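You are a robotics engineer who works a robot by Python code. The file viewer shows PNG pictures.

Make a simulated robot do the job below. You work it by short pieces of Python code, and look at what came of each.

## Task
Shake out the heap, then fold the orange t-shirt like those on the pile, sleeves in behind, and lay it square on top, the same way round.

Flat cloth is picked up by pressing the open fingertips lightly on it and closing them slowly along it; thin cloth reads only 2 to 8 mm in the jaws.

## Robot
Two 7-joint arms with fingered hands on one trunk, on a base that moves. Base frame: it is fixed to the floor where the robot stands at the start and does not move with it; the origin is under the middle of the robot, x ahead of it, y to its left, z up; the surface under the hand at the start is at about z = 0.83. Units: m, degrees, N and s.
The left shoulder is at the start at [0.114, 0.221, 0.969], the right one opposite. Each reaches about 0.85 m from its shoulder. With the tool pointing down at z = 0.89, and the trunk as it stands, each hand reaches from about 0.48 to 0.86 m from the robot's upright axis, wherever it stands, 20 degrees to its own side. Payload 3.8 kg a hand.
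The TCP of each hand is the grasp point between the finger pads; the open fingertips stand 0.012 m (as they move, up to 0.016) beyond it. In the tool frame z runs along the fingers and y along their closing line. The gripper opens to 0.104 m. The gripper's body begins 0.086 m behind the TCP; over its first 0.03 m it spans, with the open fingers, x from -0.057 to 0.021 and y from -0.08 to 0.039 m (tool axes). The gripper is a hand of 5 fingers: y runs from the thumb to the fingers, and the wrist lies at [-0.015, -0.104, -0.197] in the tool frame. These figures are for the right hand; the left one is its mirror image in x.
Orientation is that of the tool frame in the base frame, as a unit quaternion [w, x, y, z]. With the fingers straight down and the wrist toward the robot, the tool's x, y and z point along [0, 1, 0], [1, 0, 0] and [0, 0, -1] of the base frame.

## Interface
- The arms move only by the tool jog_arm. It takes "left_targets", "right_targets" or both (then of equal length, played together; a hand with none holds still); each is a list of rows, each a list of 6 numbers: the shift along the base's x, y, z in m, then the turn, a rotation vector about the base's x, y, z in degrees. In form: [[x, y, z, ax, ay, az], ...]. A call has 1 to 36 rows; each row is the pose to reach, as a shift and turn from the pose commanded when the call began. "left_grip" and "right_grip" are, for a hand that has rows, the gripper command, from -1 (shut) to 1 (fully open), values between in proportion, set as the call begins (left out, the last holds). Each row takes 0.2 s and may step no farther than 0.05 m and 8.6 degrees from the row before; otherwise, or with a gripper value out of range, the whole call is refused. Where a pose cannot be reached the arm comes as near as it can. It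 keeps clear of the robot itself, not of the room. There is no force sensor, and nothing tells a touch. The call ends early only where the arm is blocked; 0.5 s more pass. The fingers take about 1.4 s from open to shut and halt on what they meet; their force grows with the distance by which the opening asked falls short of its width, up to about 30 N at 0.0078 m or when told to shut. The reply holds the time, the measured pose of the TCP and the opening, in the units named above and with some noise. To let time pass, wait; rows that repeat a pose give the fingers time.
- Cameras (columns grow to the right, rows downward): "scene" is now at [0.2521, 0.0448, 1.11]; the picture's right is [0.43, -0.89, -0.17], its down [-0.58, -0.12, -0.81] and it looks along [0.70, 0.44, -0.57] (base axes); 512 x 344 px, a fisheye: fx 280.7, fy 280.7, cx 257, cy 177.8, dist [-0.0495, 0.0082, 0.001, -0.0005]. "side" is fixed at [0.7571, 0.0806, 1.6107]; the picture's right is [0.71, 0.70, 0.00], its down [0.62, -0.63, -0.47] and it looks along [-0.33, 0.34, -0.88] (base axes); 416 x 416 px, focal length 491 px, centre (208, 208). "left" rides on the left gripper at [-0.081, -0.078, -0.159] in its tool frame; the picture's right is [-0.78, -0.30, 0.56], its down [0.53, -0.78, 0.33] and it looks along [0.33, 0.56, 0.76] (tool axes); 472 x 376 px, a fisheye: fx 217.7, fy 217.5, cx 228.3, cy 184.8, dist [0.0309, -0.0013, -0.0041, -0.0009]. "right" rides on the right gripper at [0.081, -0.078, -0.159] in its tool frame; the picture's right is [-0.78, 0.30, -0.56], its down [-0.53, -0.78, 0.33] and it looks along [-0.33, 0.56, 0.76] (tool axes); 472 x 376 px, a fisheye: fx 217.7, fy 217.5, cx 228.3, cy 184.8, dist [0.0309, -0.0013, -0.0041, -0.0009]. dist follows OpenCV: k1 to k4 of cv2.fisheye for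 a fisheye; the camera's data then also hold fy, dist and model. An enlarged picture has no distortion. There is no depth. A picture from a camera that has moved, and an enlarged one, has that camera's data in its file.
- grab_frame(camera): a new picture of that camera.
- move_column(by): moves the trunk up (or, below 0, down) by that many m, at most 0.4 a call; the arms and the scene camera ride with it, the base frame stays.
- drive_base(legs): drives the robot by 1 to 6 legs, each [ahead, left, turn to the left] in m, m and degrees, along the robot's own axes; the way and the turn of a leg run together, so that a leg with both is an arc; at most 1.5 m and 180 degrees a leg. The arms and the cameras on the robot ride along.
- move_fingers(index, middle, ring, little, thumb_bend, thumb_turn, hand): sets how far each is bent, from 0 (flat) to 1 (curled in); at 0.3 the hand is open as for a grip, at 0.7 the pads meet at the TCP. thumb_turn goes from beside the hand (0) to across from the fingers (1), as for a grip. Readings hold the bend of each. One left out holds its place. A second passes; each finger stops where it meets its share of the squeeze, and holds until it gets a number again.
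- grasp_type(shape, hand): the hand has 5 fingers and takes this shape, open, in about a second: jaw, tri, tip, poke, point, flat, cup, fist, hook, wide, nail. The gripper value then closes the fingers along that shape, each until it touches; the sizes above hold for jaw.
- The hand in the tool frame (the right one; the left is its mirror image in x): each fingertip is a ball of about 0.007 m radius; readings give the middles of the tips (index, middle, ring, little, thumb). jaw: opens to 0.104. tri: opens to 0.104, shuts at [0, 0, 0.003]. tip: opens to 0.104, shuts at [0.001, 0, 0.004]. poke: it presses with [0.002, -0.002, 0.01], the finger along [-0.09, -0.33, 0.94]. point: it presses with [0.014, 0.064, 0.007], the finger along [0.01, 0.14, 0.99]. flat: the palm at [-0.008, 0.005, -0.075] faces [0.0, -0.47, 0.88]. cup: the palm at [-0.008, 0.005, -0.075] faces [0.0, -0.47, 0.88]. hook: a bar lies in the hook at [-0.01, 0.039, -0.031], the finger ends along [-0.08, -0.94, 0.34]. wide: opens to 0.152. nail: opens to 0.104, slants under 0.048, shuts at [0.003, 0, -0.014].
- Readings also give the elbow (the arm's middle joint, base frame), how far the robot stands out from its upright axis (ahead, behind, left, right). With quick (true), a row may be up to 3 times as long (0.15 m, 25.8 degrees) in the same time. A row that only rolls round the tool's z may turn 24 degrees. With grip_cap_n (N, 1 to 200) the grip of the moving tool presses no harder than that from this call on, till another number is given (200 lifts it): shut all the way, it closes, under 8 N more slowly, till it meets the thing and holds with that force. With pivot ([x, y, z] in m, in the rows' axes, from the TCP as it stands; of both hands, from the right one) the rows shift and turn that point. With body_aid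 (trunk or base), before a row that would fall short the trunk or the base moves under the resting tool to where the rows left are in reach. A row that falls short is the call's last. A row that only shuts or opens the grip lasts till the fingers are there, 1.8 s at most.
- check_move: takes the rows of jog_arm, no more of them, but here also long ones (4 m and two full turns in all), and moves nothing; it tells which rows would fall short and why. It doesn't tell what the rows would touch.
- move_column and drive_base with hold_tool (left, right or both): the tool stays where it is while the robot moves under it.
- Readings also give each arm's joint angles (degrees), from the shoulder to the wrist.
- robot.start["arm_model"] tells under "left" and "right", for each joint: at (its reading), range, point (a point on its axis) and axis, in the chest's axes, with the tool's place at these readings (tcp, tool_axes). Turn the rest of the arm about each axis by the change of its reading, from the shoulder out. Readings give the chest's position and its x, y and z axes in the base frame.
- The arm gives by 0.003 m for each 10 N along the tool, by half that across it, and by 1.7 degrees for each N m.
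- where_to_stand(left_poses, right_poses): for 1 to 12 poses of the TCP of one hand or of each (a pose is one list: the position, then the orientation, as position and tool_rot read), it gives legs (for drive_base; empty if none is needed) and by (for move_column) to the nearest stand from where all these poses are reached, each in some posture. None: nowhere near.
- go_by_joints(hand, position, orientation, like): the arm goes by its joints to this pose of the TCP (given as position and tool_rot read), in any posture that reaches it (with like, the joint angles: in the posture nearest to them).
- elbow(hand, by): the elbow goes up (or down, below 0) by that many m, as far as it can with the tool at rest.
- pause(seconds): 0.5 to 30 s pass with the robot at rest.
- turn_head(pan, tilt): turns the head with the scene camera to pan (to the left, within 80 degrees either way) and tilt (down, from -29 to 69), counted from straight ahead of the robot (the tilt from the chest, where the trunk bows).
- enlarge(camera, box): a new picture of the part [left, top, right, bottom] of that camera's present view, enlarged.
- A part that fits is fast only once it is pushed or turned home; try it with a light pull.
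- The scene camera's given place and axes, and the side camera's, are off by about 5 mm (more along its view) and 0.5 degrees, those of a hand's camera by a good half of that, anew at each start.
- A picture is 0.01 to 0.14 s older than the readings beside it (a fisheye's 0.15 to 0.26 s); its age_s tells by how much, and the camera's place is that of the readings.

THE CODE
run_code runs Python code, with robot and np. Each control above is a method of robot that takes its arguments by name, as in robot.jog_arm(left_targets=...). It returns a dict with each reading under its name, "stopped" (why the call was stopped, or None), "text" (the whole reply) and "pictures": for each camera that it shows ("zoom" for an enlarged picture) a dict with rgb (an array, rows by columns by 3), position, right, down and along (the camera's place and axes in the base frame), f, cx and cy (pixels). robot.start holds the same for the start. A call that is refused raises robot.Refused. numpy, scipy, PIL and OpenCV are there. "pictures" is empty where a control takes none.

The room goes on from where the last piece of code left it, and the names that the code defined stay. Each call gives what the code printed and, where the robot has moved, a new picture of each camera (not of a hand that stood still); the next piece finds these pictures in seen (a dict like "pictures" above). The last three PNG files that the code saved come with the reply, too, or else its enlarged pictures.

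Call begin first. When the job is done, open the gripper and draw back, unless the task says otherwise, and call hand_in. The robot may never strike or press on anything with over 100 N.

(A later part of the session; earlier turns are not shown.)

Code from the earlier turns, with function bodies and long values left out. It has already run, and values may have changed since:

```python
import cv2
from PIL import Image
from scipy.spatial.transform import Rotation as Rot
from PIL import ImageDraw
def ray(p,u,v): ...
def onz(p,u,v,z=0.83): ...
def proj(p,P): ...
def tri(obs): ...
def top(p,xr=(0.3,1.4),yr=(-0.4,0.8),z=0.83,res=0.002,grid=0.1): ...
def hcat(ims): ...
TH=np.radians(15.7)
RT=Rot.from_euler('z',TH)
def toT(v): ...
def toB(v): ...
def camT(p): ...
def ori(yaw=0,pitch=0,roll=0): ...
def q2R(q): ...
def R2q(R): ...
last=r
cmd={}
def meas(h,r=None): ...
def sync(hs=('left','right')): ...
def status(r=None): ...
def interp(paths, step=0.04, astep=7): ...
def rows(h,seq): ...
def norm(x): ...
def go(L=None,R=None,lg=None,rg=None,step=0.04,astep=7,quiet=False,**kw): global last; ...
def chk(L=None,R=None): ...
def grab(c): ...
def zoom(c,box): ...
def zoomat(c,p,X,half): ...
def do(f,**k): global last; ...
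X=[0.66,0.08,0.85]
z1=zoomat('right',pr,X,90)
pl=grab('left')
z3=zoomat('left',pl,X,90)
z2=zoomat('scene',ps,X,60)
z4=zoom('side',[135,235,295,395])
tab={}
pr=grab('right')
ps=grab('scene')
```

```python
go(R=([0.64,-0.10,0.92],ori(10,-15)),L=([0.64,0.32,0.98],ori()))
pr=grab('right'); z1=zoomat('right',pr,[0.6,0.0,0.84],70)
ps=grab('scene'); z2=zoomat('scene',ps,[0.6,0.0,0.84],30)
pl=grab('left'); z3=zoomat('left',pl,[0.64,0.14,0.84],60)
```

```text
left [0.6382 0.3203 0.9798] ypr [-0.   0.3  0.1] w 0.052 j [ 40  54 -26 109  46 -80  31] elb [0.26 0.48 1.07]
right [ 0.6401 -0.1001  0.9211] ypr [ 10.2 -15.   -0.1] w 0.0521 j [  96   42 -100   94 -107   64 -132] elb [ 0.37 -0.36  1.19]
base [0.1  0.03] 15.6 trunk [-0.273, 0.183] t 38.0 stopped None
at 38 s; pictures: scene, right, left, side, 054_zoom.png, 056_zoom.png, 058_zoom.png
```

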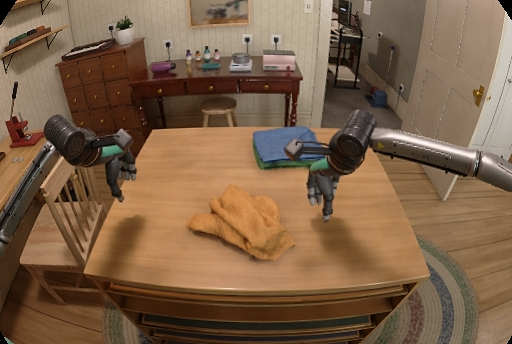

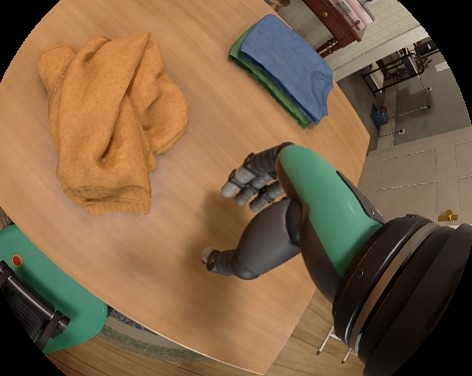

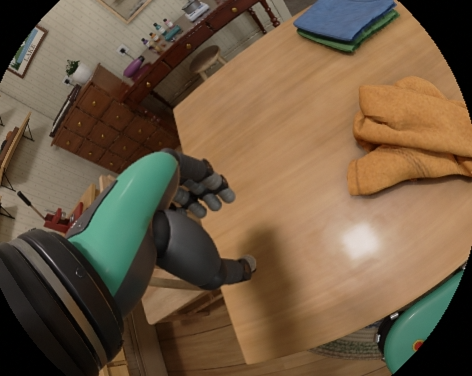

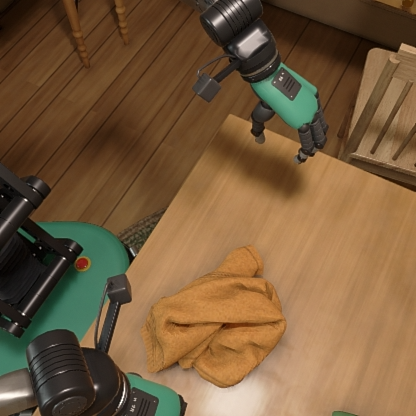

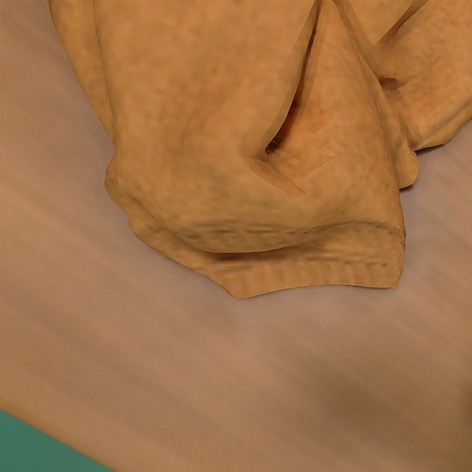

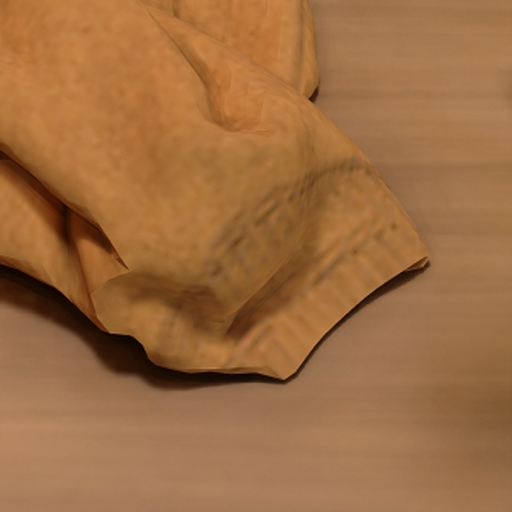

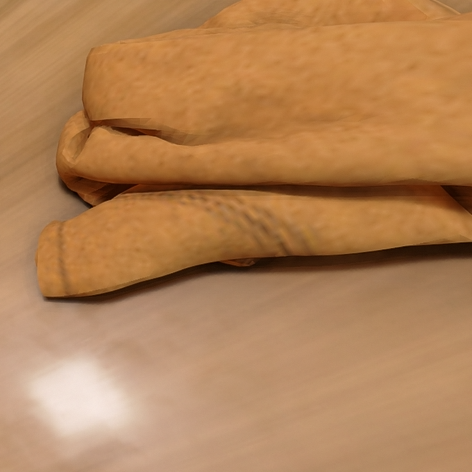

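```python
print(onz(z1,397,288,0.833),onz(z1,238,298,0.833),onz(z1,403,232,0.838),onz(z1,108,185,0.84))
print(onz(z2,429,261,0.833),onz(z2,284,380,0.833))
print(onz(z3,45,297,0.835),onz(z3,48,222,0.84),onz(z3,300,255,0.84))
go(R=[([0.62,-0.08,0.96],ori(30)),([0.607,-0.028,0.91],ori(45))],L=[([0.65,0.22,0.95],ori(-10)),([0.655,0.172,0.91],ori(-10))],lg=0.5,rg=0.2)
def mark(c,h,half=70,dz=None,z=0.835):
    p=grab(c); X=cmd[h][0].copy(); X[2]=z
    zz=zoomat(c,p,X,half); I=Image.fromarray(zz['rgb']); D=ImageDraw.Draw(I)
    pos,R=meas(h); tips=R.apply(np.array(last[h+'_fingertips']))+pos
    for t,col in zip(list(tips[[0,1,2,4]])+[pos],['red','red','blue','lime','white']):
        t=t.copy(); t[2]=z; u,v=proj(zz,t); D.ellipse([u-4,v-4,u+4,v+4],outline=col,width=2)
    return I
hcat([mark('left','left'),mark('right','right')]).save('a.png')
```

```text
[ 0.60929591 -0.05151082  0.833     ] [ 0.56469748 -0.00328399  0.833     ] [ 0.63148095 -0.03457316  0.838     ] [0.57112486 0.06008893 0.84      ]
[ 0.60209116 -0.05560591  0.833     ] [ 0.55848808 -0.00707409  0.833     ]
[0.64936189 0.20626652 0.835     ] [0.69191125 0.1760042  0.84      ] [0.60707001 0.10164837 0.84      ]
left [0.6558 0.171  0.9088] ypr [-9.7 -0.2  0.2] w 0.0779 j [ 44  36 -42 103  33 -78  33] elb [0.31 0.4  1.02]
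right [ 0.6082 -0.0288  0.9091] ypr [45.1 -0.3 -0.1] w 0.0601 j [  93   45 -102  105 -109   42 -157] elb [ 0.36 -0.37  1.18]
base [0.1  0.03] 15.6 trunk [-0.273, 0.183] t 39.8 stopped None
at 40 s; pictures: scene, right, left, side, a.png
```

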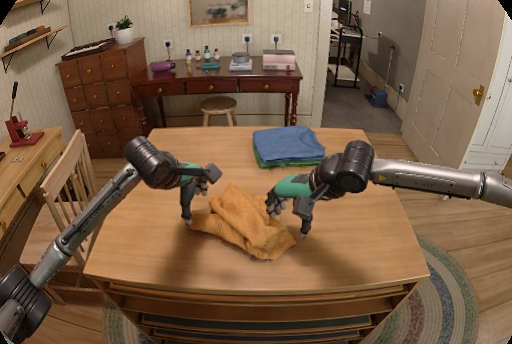

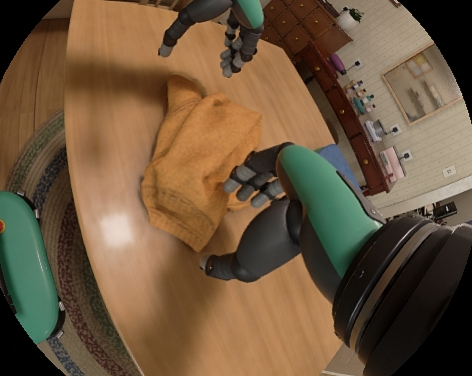

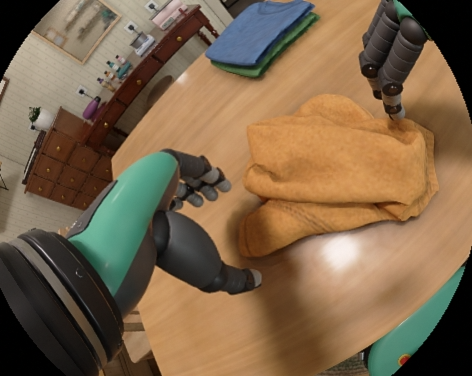

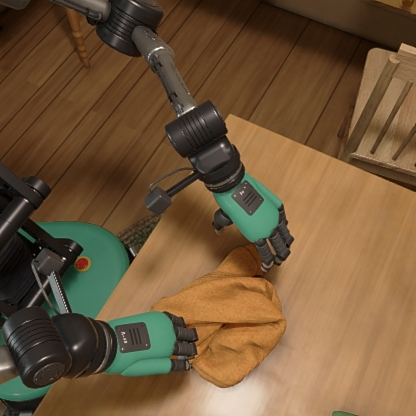

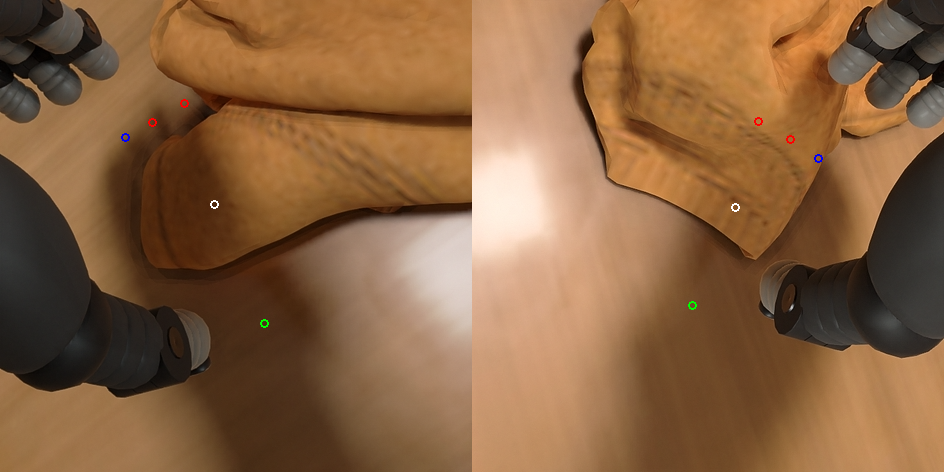

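```python
def hold(hs,n=1): return {('L' if h=='left' else 'R'):[cmd[h]]*n for h in hs}
def grip(hs,vals,n=1):
    for g in vals:
        go(**hold(hs,n),**{('lg' if h=='left' else 'rg'):g for h in hs},quiet=True)
    print({h:last[h+'_grip_width'] for h in hs})
def dz(h,d,R=None): return (cmd[h][0]+np.array(d,float),R if R is not None else cmd[h][1])
go(R=([0.612,-0.026,0.86],ori(45)),L=([0.657,0.170,0.86],ori(-10)),quiet=True)
go(R=([0.612,-0.026,0.844],ori(45)),L=([0.657,0.170,0.842],ori(-10)),step=0.005)
grip(['left','right'],[0,-0.3,-0.6,-0.8,-1,-1])
print(last['left_bend'],last['right_bend'],last['left_fingertips'],last['right_fingertips'])
go(L=dz('left',[0,0,0.08]),R=dz('right',[0,0,0.08]),step=0.015)
```

```text
left [0.6562 0.1712 0.8419] ypr [-9.7  0.   0.2] w 0.078 j [ 39  34 -44  98  28 -69  33] elb [0.29 0.4  1.  ]
right [ 0.6121 -0.0249  0.8479] ypr [45.1  0.4 -0.1] w 0.0622 j [  86   42 -104   99 -116   36 -155] elb [ 0.37 -0.37  1.15]
base [0.1  0.03] 15.6 trunk [-0.273, 0.183] t 42.5 stopped None
{'left': 0.0025, 'right': 0.003}
[0.66, 0.7, 0.71, 0.71, 0.7, 1.0] [0.68, 0.71, 0.71, 0.71, 0.69, 1.0] [[-0.0063, 0.0111, 0.0051], [0.0111, 0.0058, 0.0029], [0.0269, 0.0027, -0.0006], [0.043, 0.0041, -0.0119], [0.0004, -0.002, 0.0009]] [[0.0073, 0.01, 0.0035], [-0.0122, 0.0059, 0.0007], [-0.0276, 0.0043, 0.0004], [-0.043, 0.0056, -0.0116], [0.002, -0.0041, 0.0011]]
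left [0.6567 0.1704 0.9214] ypr [-9.7  0.   0.2] w 0.0018 j [ 45  35 -40 104  33 -79  32] elb [0.31 0.4  1.02]
right [ 0.6111 -0.0263  0.9231] ypr [45.1 -0.1 -0. ] w 0.001 j [  93   45 -100  105 -108   44 -158] elb [ 0.37 -0.37  1.19]
base [0.1  0.03] 15.6 trunk [-0.273, 0.183] t 49.7 stopped None
at 50 s; pictures: scene, right, left, side
```

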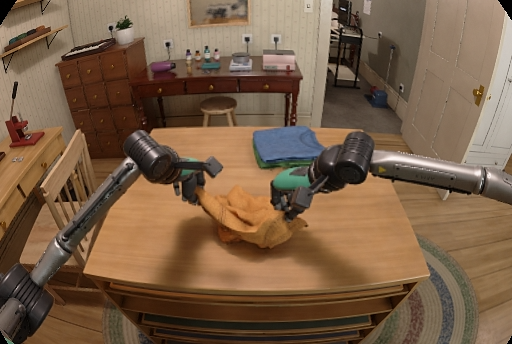

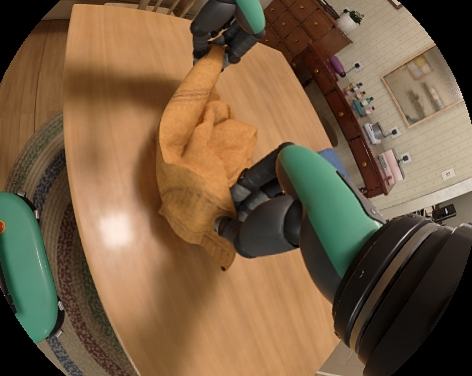

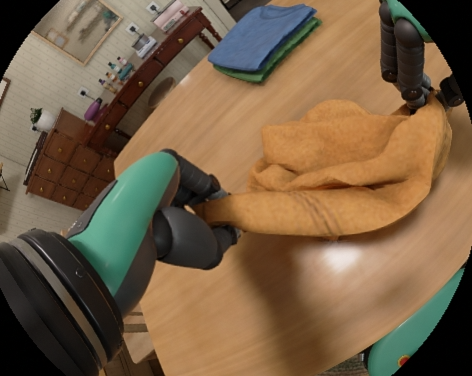

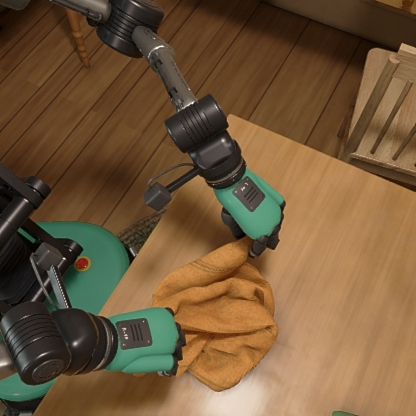

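```python
chk(L=[([0.68,0.21,1.1],ori(-10,15)),([0.70,0.22,1.32],ori(-10,35))],R=[([0.68,-0.02,1.1],ori(25,15)),([0.70,-0.02,1.32],ori(15,35))])
go(L=[([0.68,0.21,1.1],ori(-10,15)),([0.70,0.22,1.32],ori(-10,35))],R=[([0.68,-0.02,1.1],ori(25,15)),([0.70,-0.02,1.32],ori(15,35))],step=0.025)
do('turn_head',pan=5,tilt=22)
ps=grab('scene'); z2=zoomat('scene',ps,[0.7,0.1,1.1],130)
```

```text
every row is in reach
left fingertips at the last pose, as now bent (base frame): [[0.627, 0.396, 1.321], [0.62, 0.414, 1.32], [0.613, 0.428, 1.32], [0.606, 0.444, 1.331], [0.612, 0.402, 1.318]]
right fingertips at the last pose, as now bent (base frame): [[0.687, 0.181, 1.324], [0.691, 0.164, 1.322], [0.695, 0.149, 1.321], [0.698, 0.133, 1.333], [0.677, 0.171, 1.318]]
left [0.6981 0.2201 1.3185] ypr [-10.   35.5   0.1] w 0.0003 j [ 78  35 -25 103  40 -83  24] elb [0.38 0.41 1.15]
right [ 0.7012 -0.0187  1.3196] ypr [14.9 34.8  0. ] w 0.0009 j [ 120   39  -83   98 -122   62 -125] elb [ 0.36 -0.35  1.3 ]
base [0.1  0.03] 15.6 trunk [-0.273, 0.183] t 54.6 stopped None
left [0.698  0.2202 1.3184] ypr [-9.9 35.4 -0.1] w 0.0003 j [ 78  35 -25 103  40 -83  24] elb [0.38 0.41 1.15]
right [ 0.7012 -0.0187  1.3197] ypr [14.9 34.8  0. ] w 0.0009 j [ 120   39  -83   98 -122   62 -125] elb [ 0.36 -0.35  1.3 ]
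base [0.1  0.03] 15.6 trunk [-0.273, 0.183] t 55.8 stopped None
at 56 s; pictures: scene, right, left, side, 080_zoom.png
```

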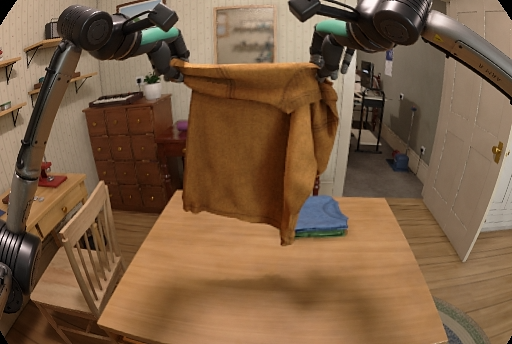

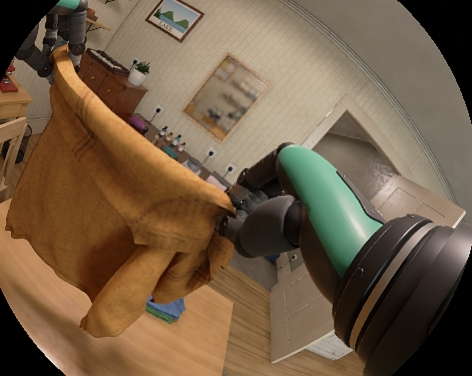

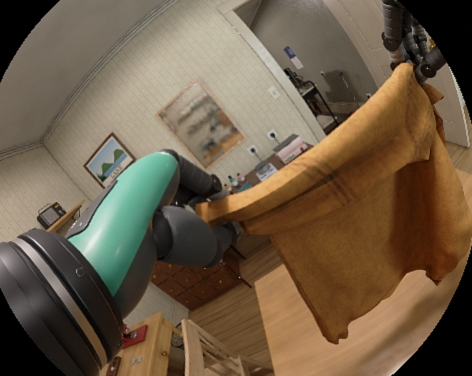

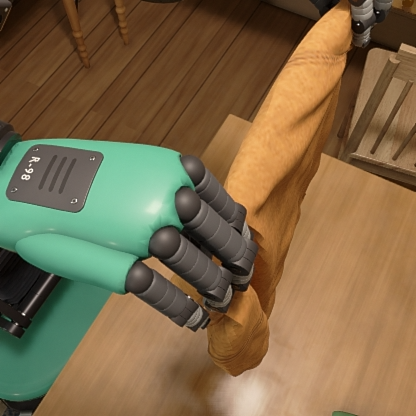

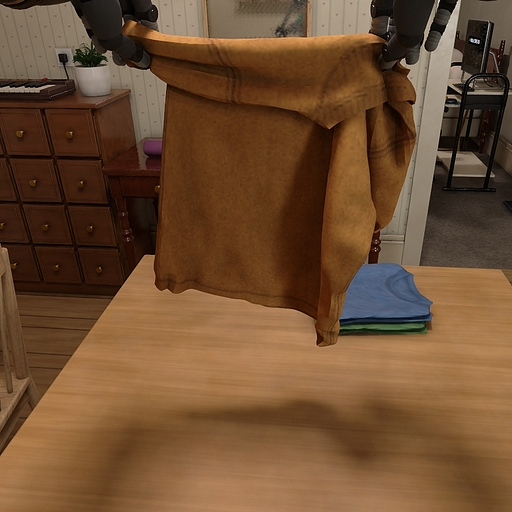

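```python
go(L=([0.66,0.27,1.28],ori(-10,35)),R=([0.66,0.045,1.28],ori(15,35)),step=0.03)
def shake(offs):
    pl,Rl=cmd['left']; pr,Rr=cmd['right']
    go(L=[(pl+np.array(o),Rl) for o in offs],R=[(pr+np.array(o),Rr) for o in offs],step=0.149,astep=25,quick=True)
shake([[0.04,0,0.05],[-0.04,0,-0.03],[0.04,0,0.05],[-0.04,0,-0.03],[0.04,0,0.05],[-0.04,0,-0.03],[0,0,0],[0,0,0]])
last=robot.pause(seconds=1.5)
ps=grab('scene'); z2=zoomat('scene',ps,[0.66,0.15,1.1],130)
```

```text
left [0.661  0.2708 1.2795] ypr [-9.9 34.8 -0.1] w 0.0003 j [ 65  46 -16 114  47 -81  24] elb [0.33 0.46 1.12]
right [0.6597 0.0456 1.2808] ypr [14.9 34.8  0. ] w 0.0009 j [ 119   33  -84  106 -130   68 -111] elb [ 0.37 -0.33  1.31]
base [0.1  0.03] 15.6 trunk [-0.273, 0.183] t 57.6 stopped None
left [0.666  0.2667 1.2793] ypr [-9.9 34.8 -0.1] w 0.0002 j [ 64  44 -15 114  45 -82  23] elb [0.33 0.45 1.11]
right [0.6619 0.045  1.2803] ypr [15.  35.3 -0.1] w 0.0009 j [ 119   33  -86  107 -131   67 -110] elb [ 0.37 -0.33  1.31]
base [0.1  0.03] 15.6 trunk [-0.273, 0.183] t 61.1 stopped None
at 63 s; pictures: scene, right, left, side, 086_zoom.png
```

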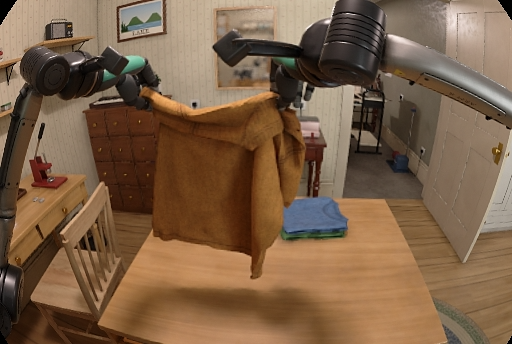

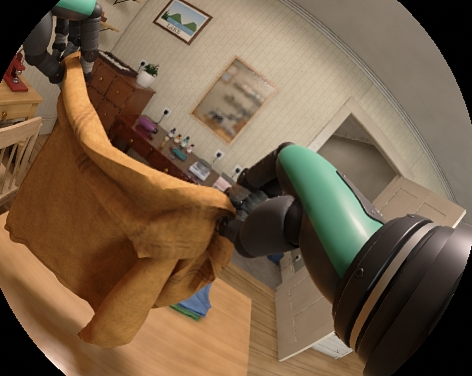

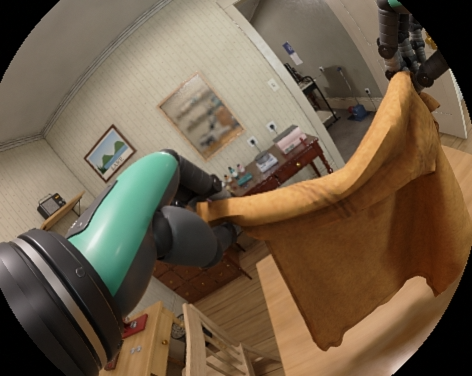

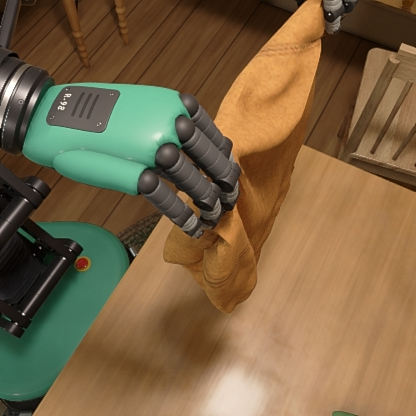

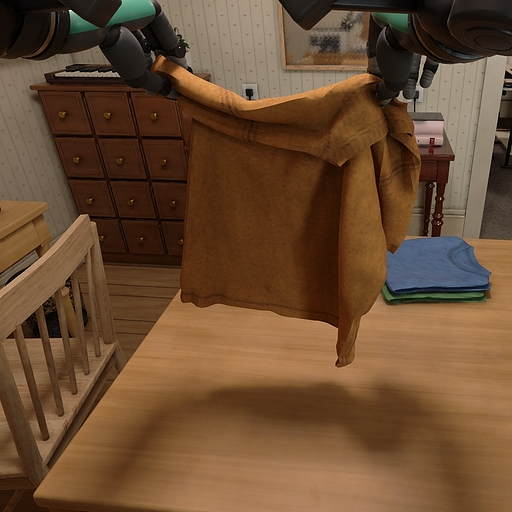

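```python
sync()
Lp=[([0.84,0.33,1.2],ori(-10,35)),([0.84,0.33,1.12],ori(-10,35)),([0.74,0.33,0.99],ori(-10,25)),([0.64,0.33,0.90],ori(-10,15)),([0.58,0.33,0.865],ori(-10,10))]
Rp=[([0.84,0.095,1.2],ori(15,35)),([0.84,0.095,1.12],ori(15,35)),([0.74,0.095,0.99],ori(15,25)),([0.64,0.095,0.90],ori(15,15)),([0.58,0.095,0.865],ori(15,10))]
c=chk(L=Lp,R=Rp)
if 'every row' in c['text']:
    go(L=Lp,R=Rp,step=0.03)
    do('turn_head',pan=5,tilt=38)
```

```text
every row is in reach
left fingertips at the last pose, as now bent (base frame): [[0.478, 0.47, 0.864], [0.47, 0.489, 0.865], [0.463, 0.503, 0.867], [0.461, 0.518, 0.879], [0.465, 0.476, 0.867]]
right fingertips at the last pose, as now bent (base frame): [[0.538, 0.258, 0.862], [0.542, 0.241, 0.863], [0.546, 0.226, 0.864], [0.554, 0.213, 0.878], [0.528, 0.246, 0.864]]
left [0.5763 0.3337 0.867 ] ypr [-9.9 10.2  0.2] w 0.0 j [ -4  57  -4 119  39 -49  22] elb [0.14 0.49 1.04]
right [0.5785 0.0947 0.8657] ypr [15.   9.7  0.1] w 0.0009 j [  84   21 -105  106 -155   68  -90] elb [ 0.41 -0.27  1.14]
base [0.1  0.03] 15.6 trunk [-0.273, 0.183] t 69.7 stopped None
left [0.5766 0.3335 0.8672] ypr [-9.9 10.2  0.2] w 0.0 j [ -4  57  -4 119  39 -49  22] elb [0.14 0.49 1.04]
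right [0.5784 0.0943 0.866 ] ypr [15.   9.7  0.1] w 0.0009 j [  84   21 -105  106 -155   68  -90] elb [ 0.41 -0.27  1.14]
base [0.1  0.03] 15.6 trunk [-0.273, 0.183] t 70.9 stopped None
at 71 s; pictures: scene, right, left, side
```

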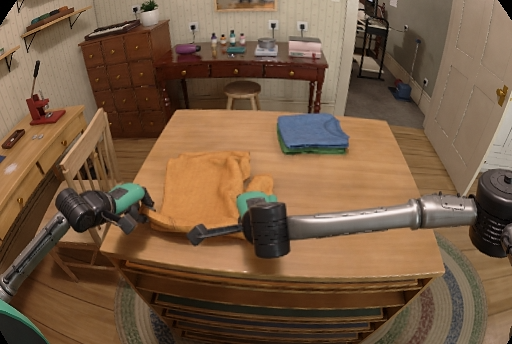

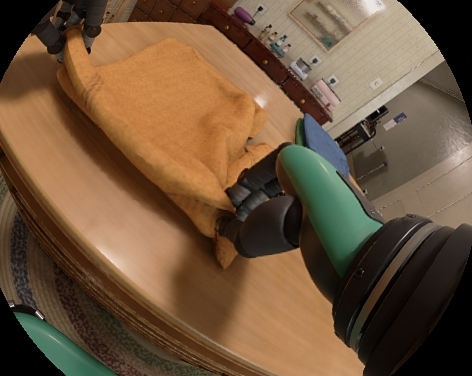

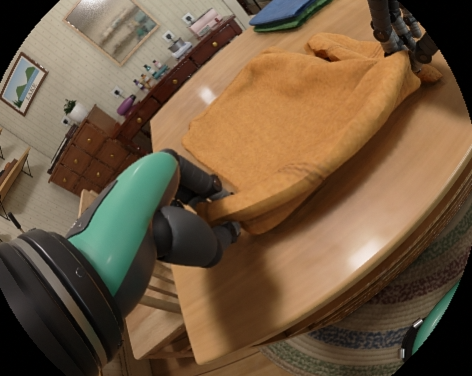

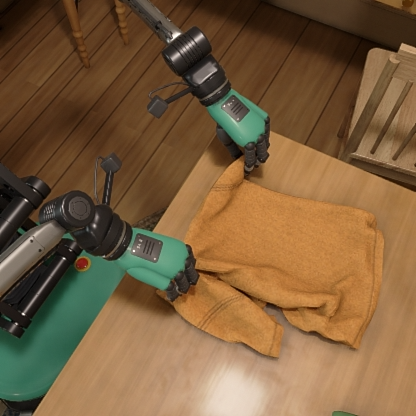

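```python
go(L=dz('left',[0,0,-0.012]),R=dz('right',[0,0,-0.01]),quiet=True)
grip(['left','right'],[0.2],2)
go(L=[dz('left',[0,0,0.08]),([0.55,0.48,1.05],ori(-10,10))],R=[dz('right',[0,0,0.08]),([0.62,-0.25,1.05],ori(10,10))],step=0.03)
def overview(xr=(0.45,1.0),yr=(-0.15,0.5),res=0.0008,z=0.835,name='a.png'):
    ps=grab('scene'); 
    c=np.array([[x,y,z] for x in xr for y in yr]); uv=proj(ps,c)
    b=[max(uv[:,0].min(),0),max(uv[:,1].min(),0),min(uv[:,0].max(),512),min(uv[:,1].max(),344)]
    zs=zoom('scene',b); top(zs,xr,yr,z,res,0.05).save(name); return zs
zs=overview()
zd=zoom('side',[140,140,400,400]); top(zd,(0.45,1.0),(-0.15,0.5),0.835,0.0008,0.05).save('b.png')
```

```text
{'left': 0.062, 'right': 0.0612}
left [0.5489 0.4799 1.0498] ypr [-10.    9.7  -0.1] w 0.0621 j [-12  63  40 114  76 -71  -4] elb [0.12 0.52 1.08]
right [ 0.6184 -0.249   1.049 ] ypr [10.3 10.2 -0.3] w 0.0612 j [ 102   80  -92  120 -114   53 -142] elb [ 0.21 -0.47  1.21]
base [0.1  0.03] 15.6 trunk [-0.273, 0.183] t 76.8 stopped None
at 77 s; pictures: scene, right, left, side, a.png, b.png
```

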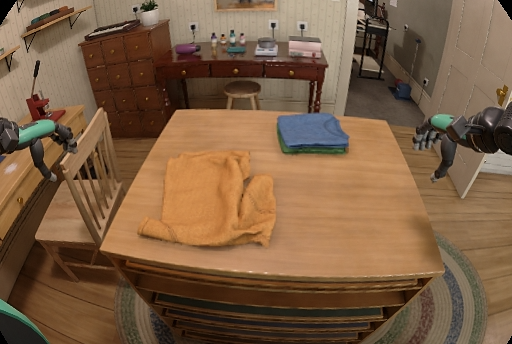

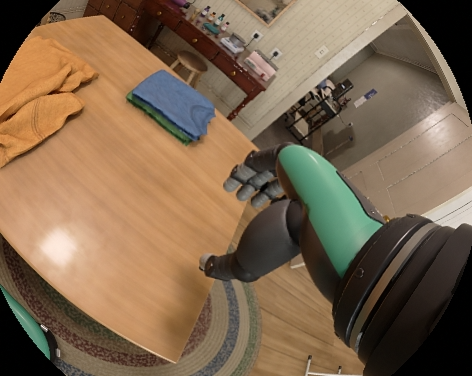

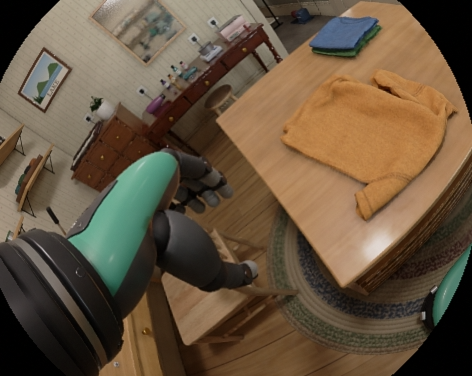

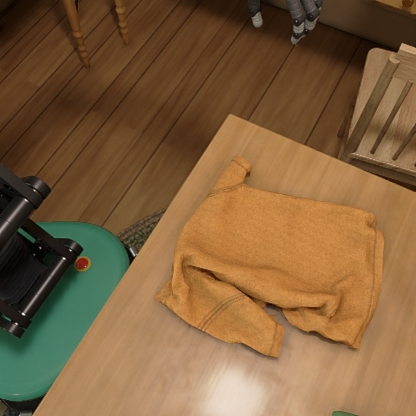

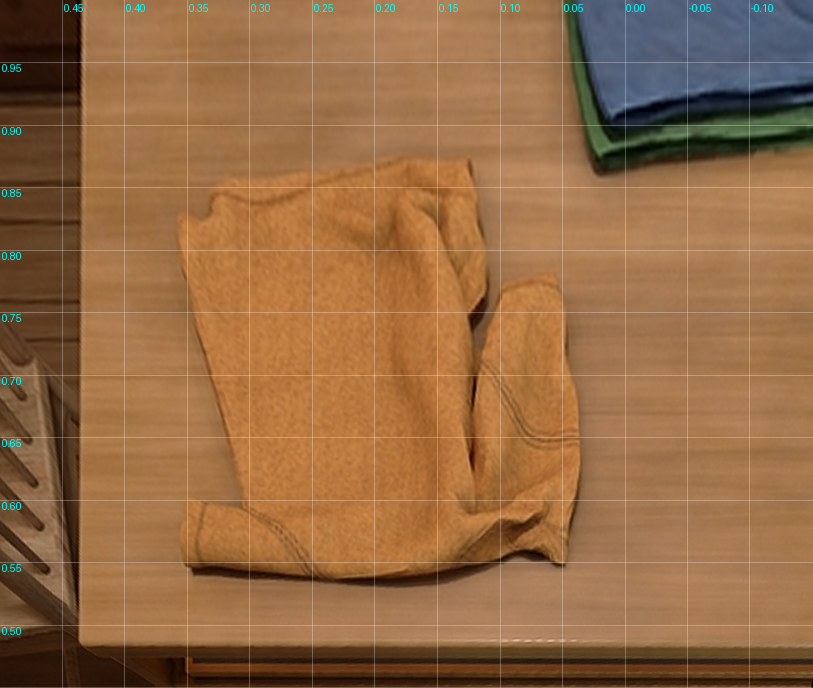

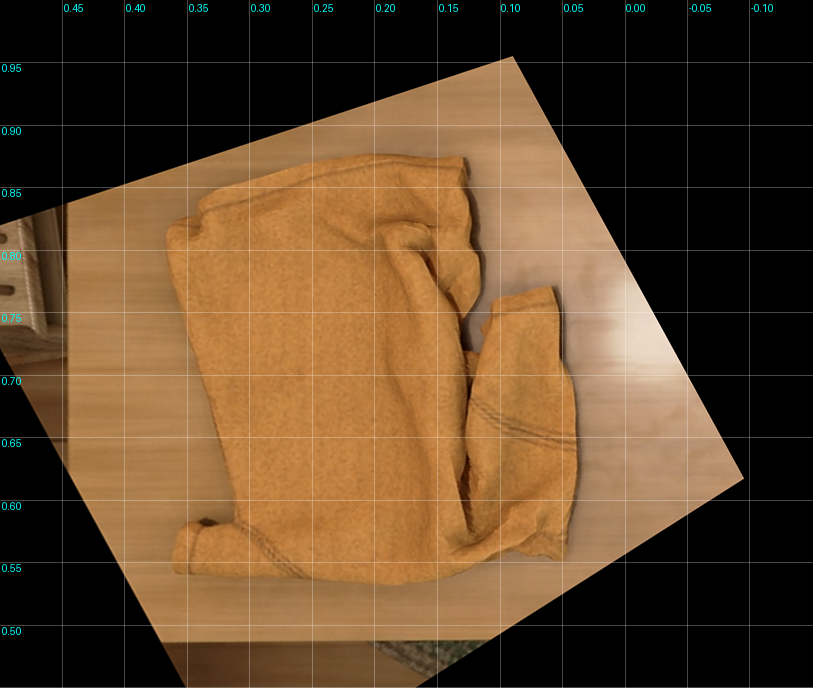

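```python
ps=grab('side'); a=zoomat('side',ps,[0.82,0.34,0.835],35); b=zoomat('side',ps,[0.83,0.14,0.835],45)
hcat([Image.fromarray(a['rgb']),Image.fromarray(b['rgb'])]).save('a.png')
go(L=([0.86,0.45,1.03],ori(-10,0)),R=([0.62,-0.1,1.25],ori(10,10)))
pl=grab('left'); a=zoomat('left',pl,[0.83,0.26,0.835],100); Image.fromarray(a['rgb']).save('b.png')
do('turn_head',pan=-50,tilt=45)
ps=grab('scene'); top(ps,(-0.6,1.8),(-1.8,0.4),0.0,0.003,0.2).save('c.png')
```

```text
left [0.8051 0.4536 1.0308] ypr [-10.3   1.8  -0.1] w 0.0621 j [-68 147  33  32 158 -46 -32] elb [0.38 0.4  1.25]
right [ 0.6205 -0.1178  1.226 ] ypr [10.3 10.1 -0.3] w 0.0612 j [ 120   54  -85  110 -102   77 -132] elb [ 0.31 -0.41  1.29]
base [0.1  0.03] 15.6 trunk [-0.273, 0.183] t 79.1 stopped None
left [0.805  0.4536 1.0311] ypr [-10.2   1.8  -0.2] w 0.0621 j [-68 147  33  32 158 -46 -32] elb [0.38 0.4  1.26]
right [ 0.6203 -0.118   1.226 ] ypr [10.3 10.3 -0.2] w 0.0612 j [ 120   54  -85  110 -102   77 -132] elb [ 0.31 -0.41  1.29]
base [0.1  0.03] 15.6 trunk [-0.273, 0.183] t 80.8 stopped None
at 81 s; pictures: scene, right, left, side, a.png, b.png, c.png
```

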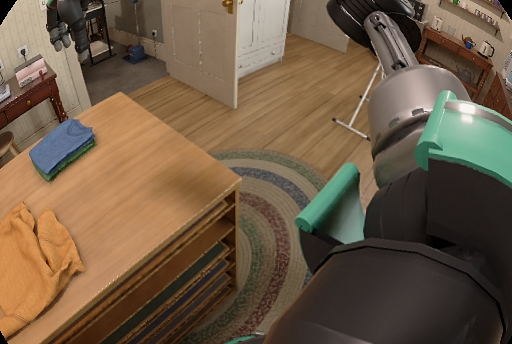

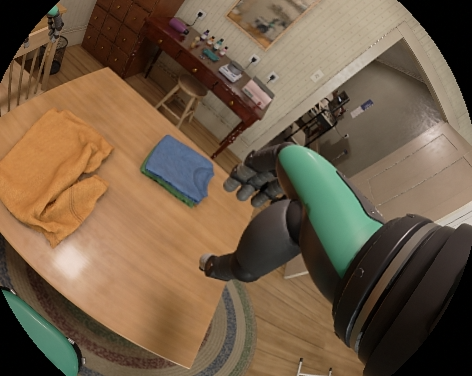

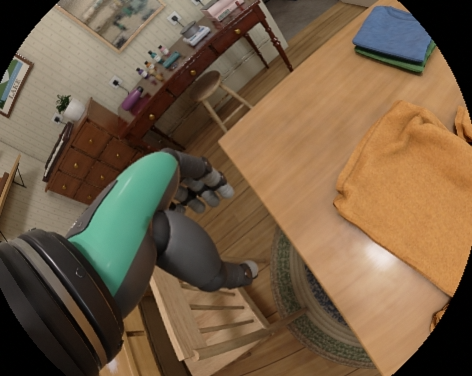

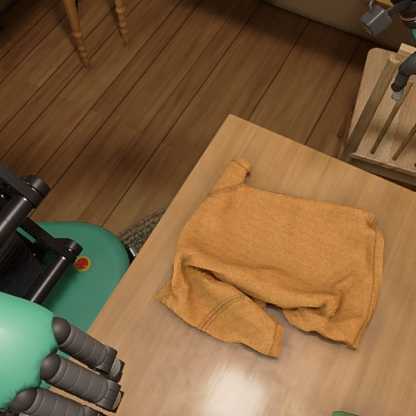

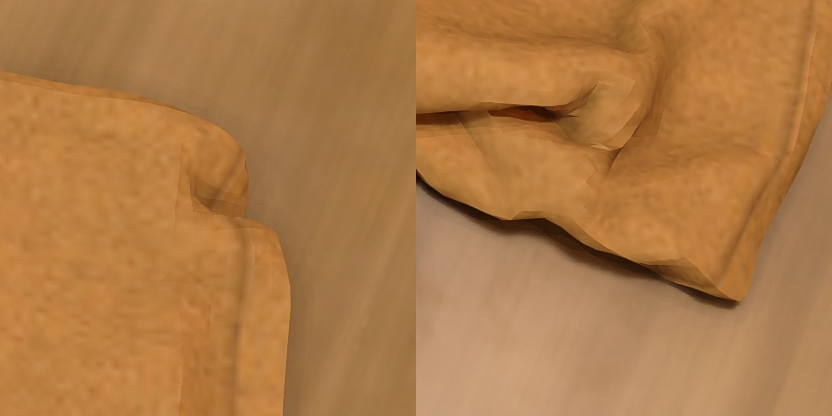

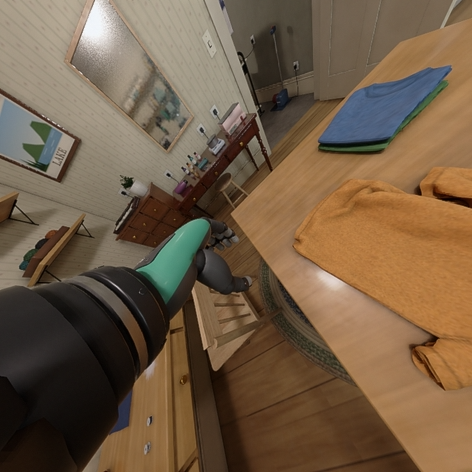

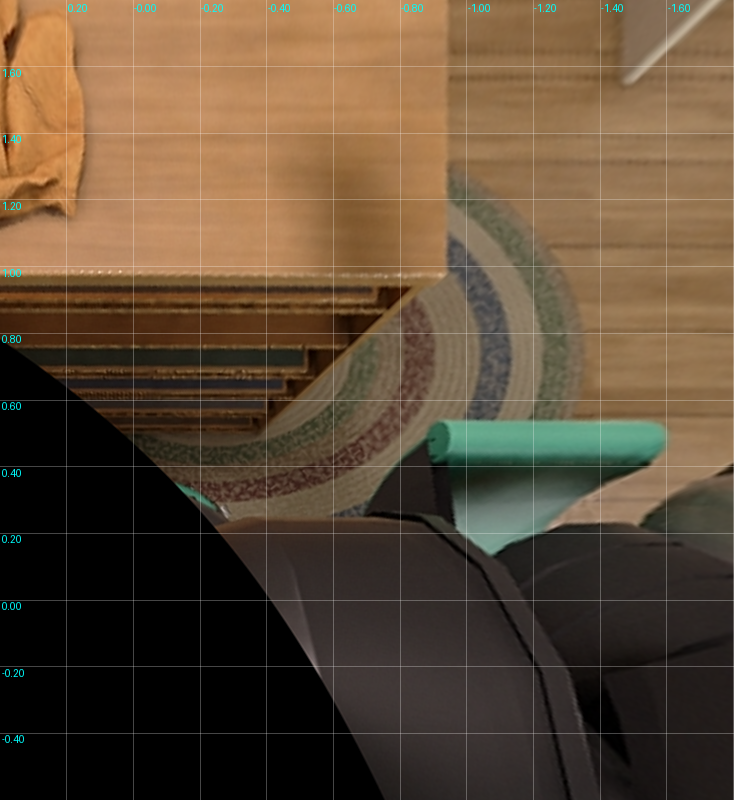

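```python
from scipy.optimize import least_squares
AM=robot.start['arm_model']
def chest(r=None):
    r=r or last
    return toT(np.array(r['chest position'])), RT.inv().as_matrix()@np.array(r['chest axes']).T
def fk(h,q,ch=None):
    m=AM[h]; Rm=np.eye(3); t=np.zeros(3); pts=[]
    for i in range(7):
        a=np.array(m['axis'][i]); p=np.array(m['point'][i]); pts.append(Rm@p+t)
        Ri=cv2.Rodrigues(a/np.linalg.norm(a)*np.radians(q[i]-m['at'][i]))[0]
        t=Rm@(p-Ri@p)+t; Rm=Rm@Ri
    c,C=ch or chest()
    return c+C@(Rm@np.array(m['tcp'])+t), C@Rm@np.array(m['tool_axes']).T, np.array([c+C@x for x in pts])
for h in('left','right'):
    p,Rm,pts=fk(h,last[h+'_joint angles']); print(p,meas(h)[0],np.degrees((Rot.from_matrix(Rm)*meas(h)[1].inv()).magnitude()),np.round(pts,2).tolist())
def ik(h,p,R,q0,ch=None,w=0.02):
    rg=np.array(AM[h]['range']); mid=rg.mean(1); half=(rg[:,1]-rg[:,0])/2; Rt=R.as_matrix(); ch=ch or chest()
    def f(q):
        pp,Rm,_=fk(h,q,ch)
        return np.r_[(pp-p)*100,cv2.Rodrigues(Rm@Rt.T)[0].ravel()*20,w*10*((q-mid)/half)**3]
    s=least_squares(f,np.clip(q0,rg[:,0]+1,rg[:,1]-1),bounds=(rg[:,0],rg[:,1]),max_nfev=60)
    e=f(s.x); return s.x,np.linalg.norm(e[:3])/100,np.degrees(np.linalg.norm(e[3:6])/20)
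def go(L=None,R=None,lg=None,rg=None,step=0.04,astep=7,quiet=False,tol=0.012,**kw):
    global last
    paths={h:norm(x) for h,x in(('left',L),('right',R)) if x is not None}
    seq=interp(paths,step,astep); n=len(next(iter(seq.values())))
    for i in range(0,n,36):
        a={h+'_targets':rows(h,s[i:i+36]) for h,s in seq.items()}
        if i==0:
            if lg is not None: a['left_grip']=lg
            if rg is not None: a['right_grip']=rg
        last=robot.jog_arm(**a,**kw)
        for h,s in seq.items(): cmd[h]=s[i:i+36][-1]
        err=max(np.linalg.norm(meas(h)[0]-cmd[h][0]) for h in seq)
        extra=[l for l in last['text'].split('\n') if l.split(':')[0] not in last and not l.startswith('at ')]
        if extra: print('TEXT',extra)
        if last['stopped'] or err>tol:
            print('STOPPED/SHORT',last['stopped'],err); sync(list(seq)); status(); raise RuntimeError('stopped')
    if not quiet: status()
    return last
def gj(h,p,R,like=None):
    global last
    k=dict(hand=h,position=list(map(float,toB(np.array(p,float)))),orientation=list(map(float,R2q(RT*R))))
    if like is not None: k['like']=list(map(float,like))
    last=robot.go_by_joints(**k); cmd[h]=(np.array(p,float),R); status()
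    if np.linalg.norm(meas(h)[0]-cmd[h][0])>0.01: print(last['text']); sync([h])
do('turn_head',pan=5,tilt=38)
gj('left',[0.66,0.40,1.10],ori(-10,10),[45,50,-25,100,50,-75,27])
```

```text
[0.80337732 0.45322408 1.03132414] [0.80497555 0.45359614 1.0311    ] 0.16106659880560797 [[0.13, 0.18, 1.2], [0.13, 0.25, 1.2], [0.2, 0.3, 1.23], [0.38, 0.4, 1.26], [0.48, 0.44, 1.26], [0.7, 0.49, 1.23], [0.73, 0.48, 1.18]]
[ 0.61930022 -0.11899728  1.22540054] [ 0.62032298 -0.11796058  1.226     ] 0.28201401733656656 [[0.13, -0.12, 1.2], [0.13, -0.19, 1.2], [0.18, -0.26, 1.22], [0.31, -0.41, 1.29], [0.38, -0.34, 1.33], [0.49, -0.16, 1.4], [0.53, -0.15, 1.36]]
left [0.805  0.4536 1.0311] ypr [-10.2   1.8  -0.2] w 0.0621 j [-68 147  33  32 158 -46 -32] elb [0.38 0.4  1.26]
right [ 0.6204 -0.1179  1.226 ] ypr [10.3 10.3 -0.2] w 0.0612 j [ 120   54  -85  110 -102   77 -132] elb [ 0.31 -0.41  1.29]
base [0.1  0.03] 15.6 trunk [-0.273, 0.183] t 82.4 stopped None
left [0.6602 0.399  1.0999] ypr [-9.7  9.9 -0.2] w 0.0621 j [ 48  65 -19 101  67 -73  10] elb [0.25 0.51 1.12]
right [ 0.6204 -0.1174  1.2264] ypr [10.3 10.1 -0.4] w 0.0612 j [ 121   54  -86  110 -102   76 -132] elb [ 0.31 -0.41  1.29]
base [0.1  0.03] 15.6 trunk [-0.273, 0.183] t 86.3 stopped None
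at 86 s; pictures: scene, left, side
```

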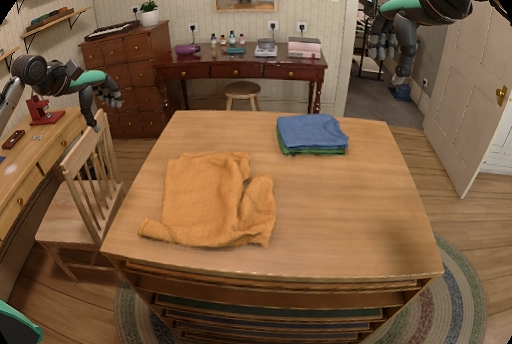

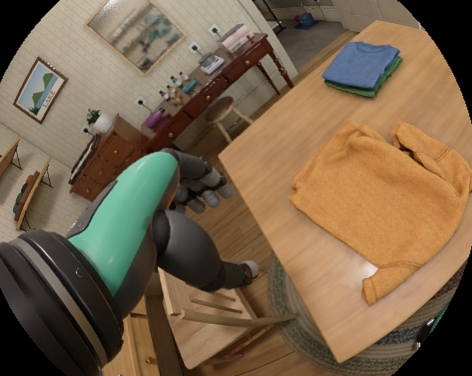

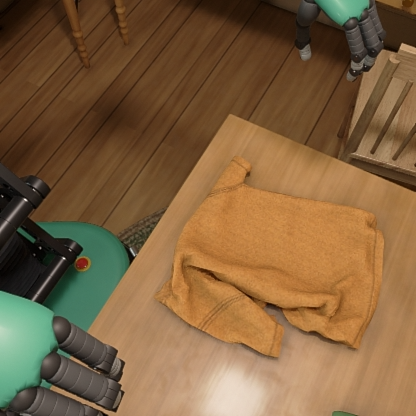

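```python
def basepose():
    b=last['robot x, y, heading']; return np.r_[toT([b[0],b[1],0])[:2],b[2]-np.degrees(TH)]
def drive_to(U,V,hd=0,**k):
    b=basepose(); d=Rot.from_euler('z',-b[2],degrees=True).apply([U-b[0],V-b[1],0])
    return do('drive_base',legs=[[float(d[0]),float(d[1]),float(hd-b[2])]],**k)
go(L=([0.62,0.30,1.15],ori(-15,10)),R=([0.62,-0.10,1.15],ori(15,10)))
drive_to(0.16,0.22); print(last['stands out'])
Lp=[([0.815,0.345,0.95],ori(-25)),([0.815,0.345,0.845],ori(-25))]; Rp=[([0.86,0.14,0.95],ori(25)),([0.86,0.14,0.845],ori(25))]
chk(L=Lp,R=Rp)
for h,pp in(('left',Lp),('right',Rp)): print(ik(h,np.array(pp[1][0]),pp[1][1],last[h+'_joint angles']))
```

```text
left [0.619  0.2998 1.1486] ypr [-14.9  10.2   0.4] w 0.0621 j [ 57  60 -22 114  66 -84  20] elb [0.27 0.5  1.13]
right [ 0.6184 -0.1002  1.1493] ypr [15.   9.7 -0.1] w 0.0612 j [ 113   56  -89  116 -108   68 -130] elb [ 0.31 -0.42  1.26]
base [0.1  0.03] 15.6 trunk [-0.273, 0.183] t 87.3 stopped None
left [0.6796 0.4951 1.1487] ypr [-14.7  10.1  -0. ] w 0.0621 j [ 57  60 -22 114  66 -84  20] elb [0.33 0.69 1.13]
right [0.6793 0.0958 1.1485] ypr [15.1  9.8 -0.1] w 0.0612 j [ 113   56  -89  116 -108   68 -130] elb [ 0.37 -0.22  1.26]
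base [0.16  0.225] 16.2 trunk [-0.276, 0.181] t 89.4 stopped None
[0.586, 0.354, 0.548, 0.512]
right hand would fall short: row 2 (row 2: joint 7 at its end (1 is at the shoulder); short by 0.024 m and 0.0 degrees; another posture of the arm reaches the last pose; with body_aid the robot looks for a place from which the rows are in reach)
left fingertips at the last pose, as now bent (base frame): [[0.727, 0.538, 0.842], [0.729, 0.555, 0.843], [0.733, 0.571, 0.847], [0.738, 0.586, 0.859], [0.652, 0.556, 0.843]]
right fingertips at the last pose, as now bent (base frame): [[0.816, 0.395, 0.841], [0.827, 0.382, 0.841], [0.837, 0.37, 0.845], [0.849, 0.359, 0.857], [0.76, 0.339, 0.842]]
(array([ 53.28627104,  18.64128948, -40.63794528,  64.05161752,
        41.00293777, -59.28015034,  -0.73221356]), np.float64(6.52208519776435e-07), np.float64(0.0))
(array([  84.75395008,   14.57142142, -103.6412056 ,   42.97751162,
        -90.37259508,   34.4827794 , -172.        ]), np.float64(0.0017301682894006825), np.float64(0.8077603466618353))
at 89 s; pictures: scene, right, left, side
```

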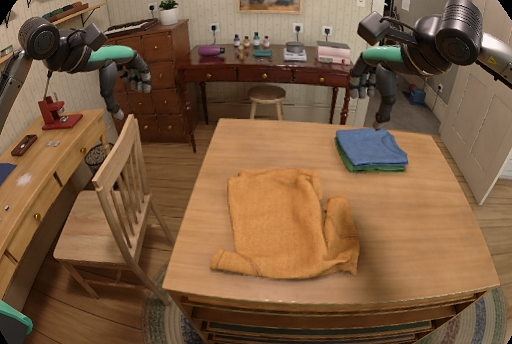

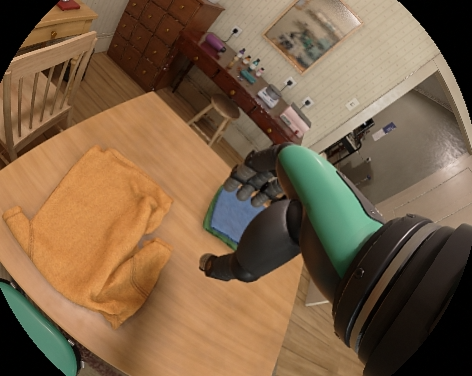

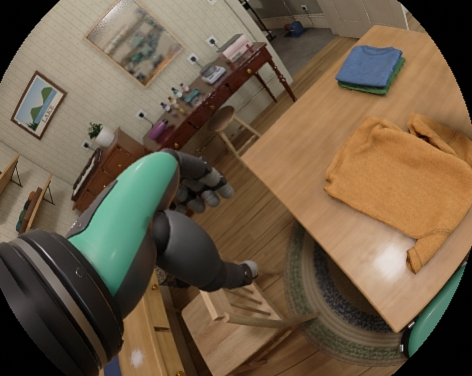

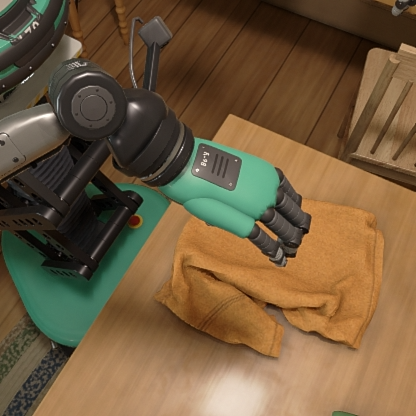

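```python
print(fk('right',[57,60,-22,114,66,-84,20])[0])
print(ik('right',np.array([0.68,0.0,1.15]),ori(15,10),[57,60,-22,114,66,-84,20]))
gj('right',[0.68,0.0,1.15],ori(15,10),[57,60,-22,114,66,-84,20])
do('move_column',by=-0.07); print(last['stands out'],chest())
chk(L=Lp,R=Rp)
for h,pp in(('left',Lp),('right',Rp)): print(ik(h,np.array(pp[1][0]),pp[1][1],last[h+'_joint angles']))
```

```text
[ 0.6807167  -0.04294567  1.14904349]
(array([ 88.24032115,  68.3412039 , -60.53264248, 115.90768148,
        72.89902746, -71.89342554,  32.94251269]), np.float64(6.670518558553899e-06), np.float64(0.0013962987059986493))
left [0.6771 0.493  1.1511] ypr [-14.8  10.1   0.2] w 0.0621 j [ 57  60 -22 114  66 -84  20] elb [0.33 0.69 1.13]
right [6.8060e-01 1.0000e-04 1.1514e+00] ypr [14.9 10.2 -0. ] w 0.0612 j [ 72  62 -42 116  68 -79  30] elb [ 0.34 -0.25  1.16]
base [0.161 0.223] 15.9 trunk [-0.276, 0.181] t 93.8 stopped None
left [0.6775 0.4927 1.0821] ypr [-14.8  10.5   0.3] w 0.0621 j [ 57  59 -14 118  66 -88  21] elb [0.35 0.69 1.04]
right [ 6.794e-01 -7.000e-04  1.082e+00] ypr [15.   9.7  0.1] w 0.0612 j [ 65  56 -25 120  64 -89  29] elb [ 0.37 -0.23  1.05]
base [0.161 0.223] 15.9 trunk [-0.206, 0.251] t 95.2 stopped None
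[0.585, 0.354, 0.547, 0.538] (array([0.17737414, 0.22156882, 1.1324    ]), array([[ 9.86415664e-01, -4.90082907e-03,  1.64267227e-01],
       [ 4.85667541e-03,  9.99931879e-01,  8.82125694e-04],
       [-1.64300000e-01, -1.00000000e-04,  9.86400000e-01]]))
every row is in reach
left fingertips at the last pose, as now bent (base frame): [[0.728, 0.541, 0.839], [0.731, 0.558, 0.839], [0.735, 0.574, 0.843], [0.739, 0.589, 0.855], [0.653, 0.559, 0.84]]
right fingertips at the last pose, as now bent (base frame): [[0.816, 0.398, 0.839], [0.827, 0.385, 0.839], [0.838, 0.373, 0.843], [0.849, 0.362, 0.855], [0.76, 0.342, 0.84]]
(array([ 66.88902637,  30.32171622, -53.57541811,  77.97743887,
        51.61258419, -63.94488896,  11.42262381]), np.float64(5.290586120523307e-07), np.float64(0.0))
(array([ 69.31459002,  15.73762147, -46.57932921,  60.19249079,
        44.63887199, -64.04159117,   4.37412922]), np.float64(1.0363218736768223e-06), np.float64(0.0006640558995483983))
at 95 s; pictures: scene, right, left, side
```

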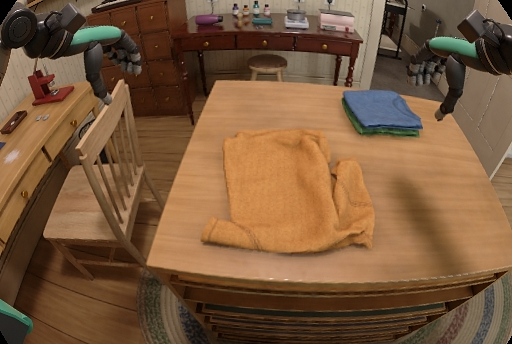

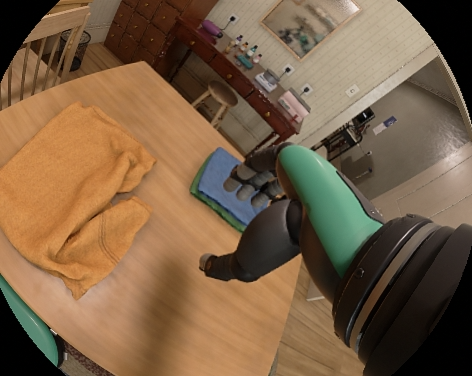

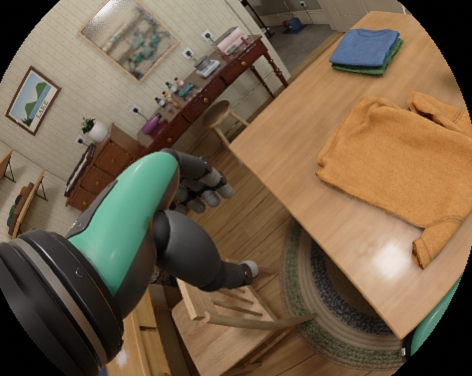

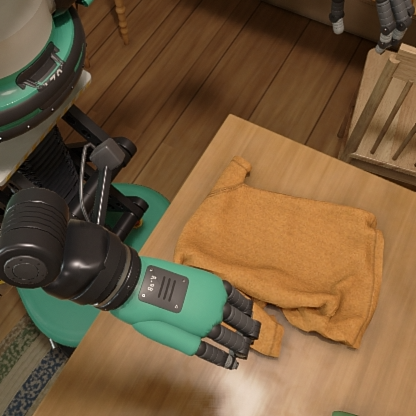

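```python
go(L=[([0.78,0.38,1.0],ori(-15)),([0.818,0.347,0.90],ori(-15))],R=[([0.80,0.10,1.0],ori(15)),([0.862,0.148,0.90],ori(15))],lg=0.2,rg=0.2)
hcat([mark('left','left',60),mark('right','right',60)]).save('a.png')
```

```text
left [0.8192 0.3484 0.8981] ypr [-15.2  -0.1  -0.1] w 0.0621 j [ 66  26 -44  81  41 -76  20] elb [0.45 0.55 1.  ]
right [0.8605 0.1497 0.8978] ypr [15.1  0.2 -0.4] w 0.0612 j [ 75  16 -50  64  40 -71  20] elb [ 0.49 -0.06  1.02]
base [0.161 0.223] 15.9 trunk [-0.206, 0.251] t 98.2 stopped None
at 98 s; pictures: scene, right, left, side, a.png
```

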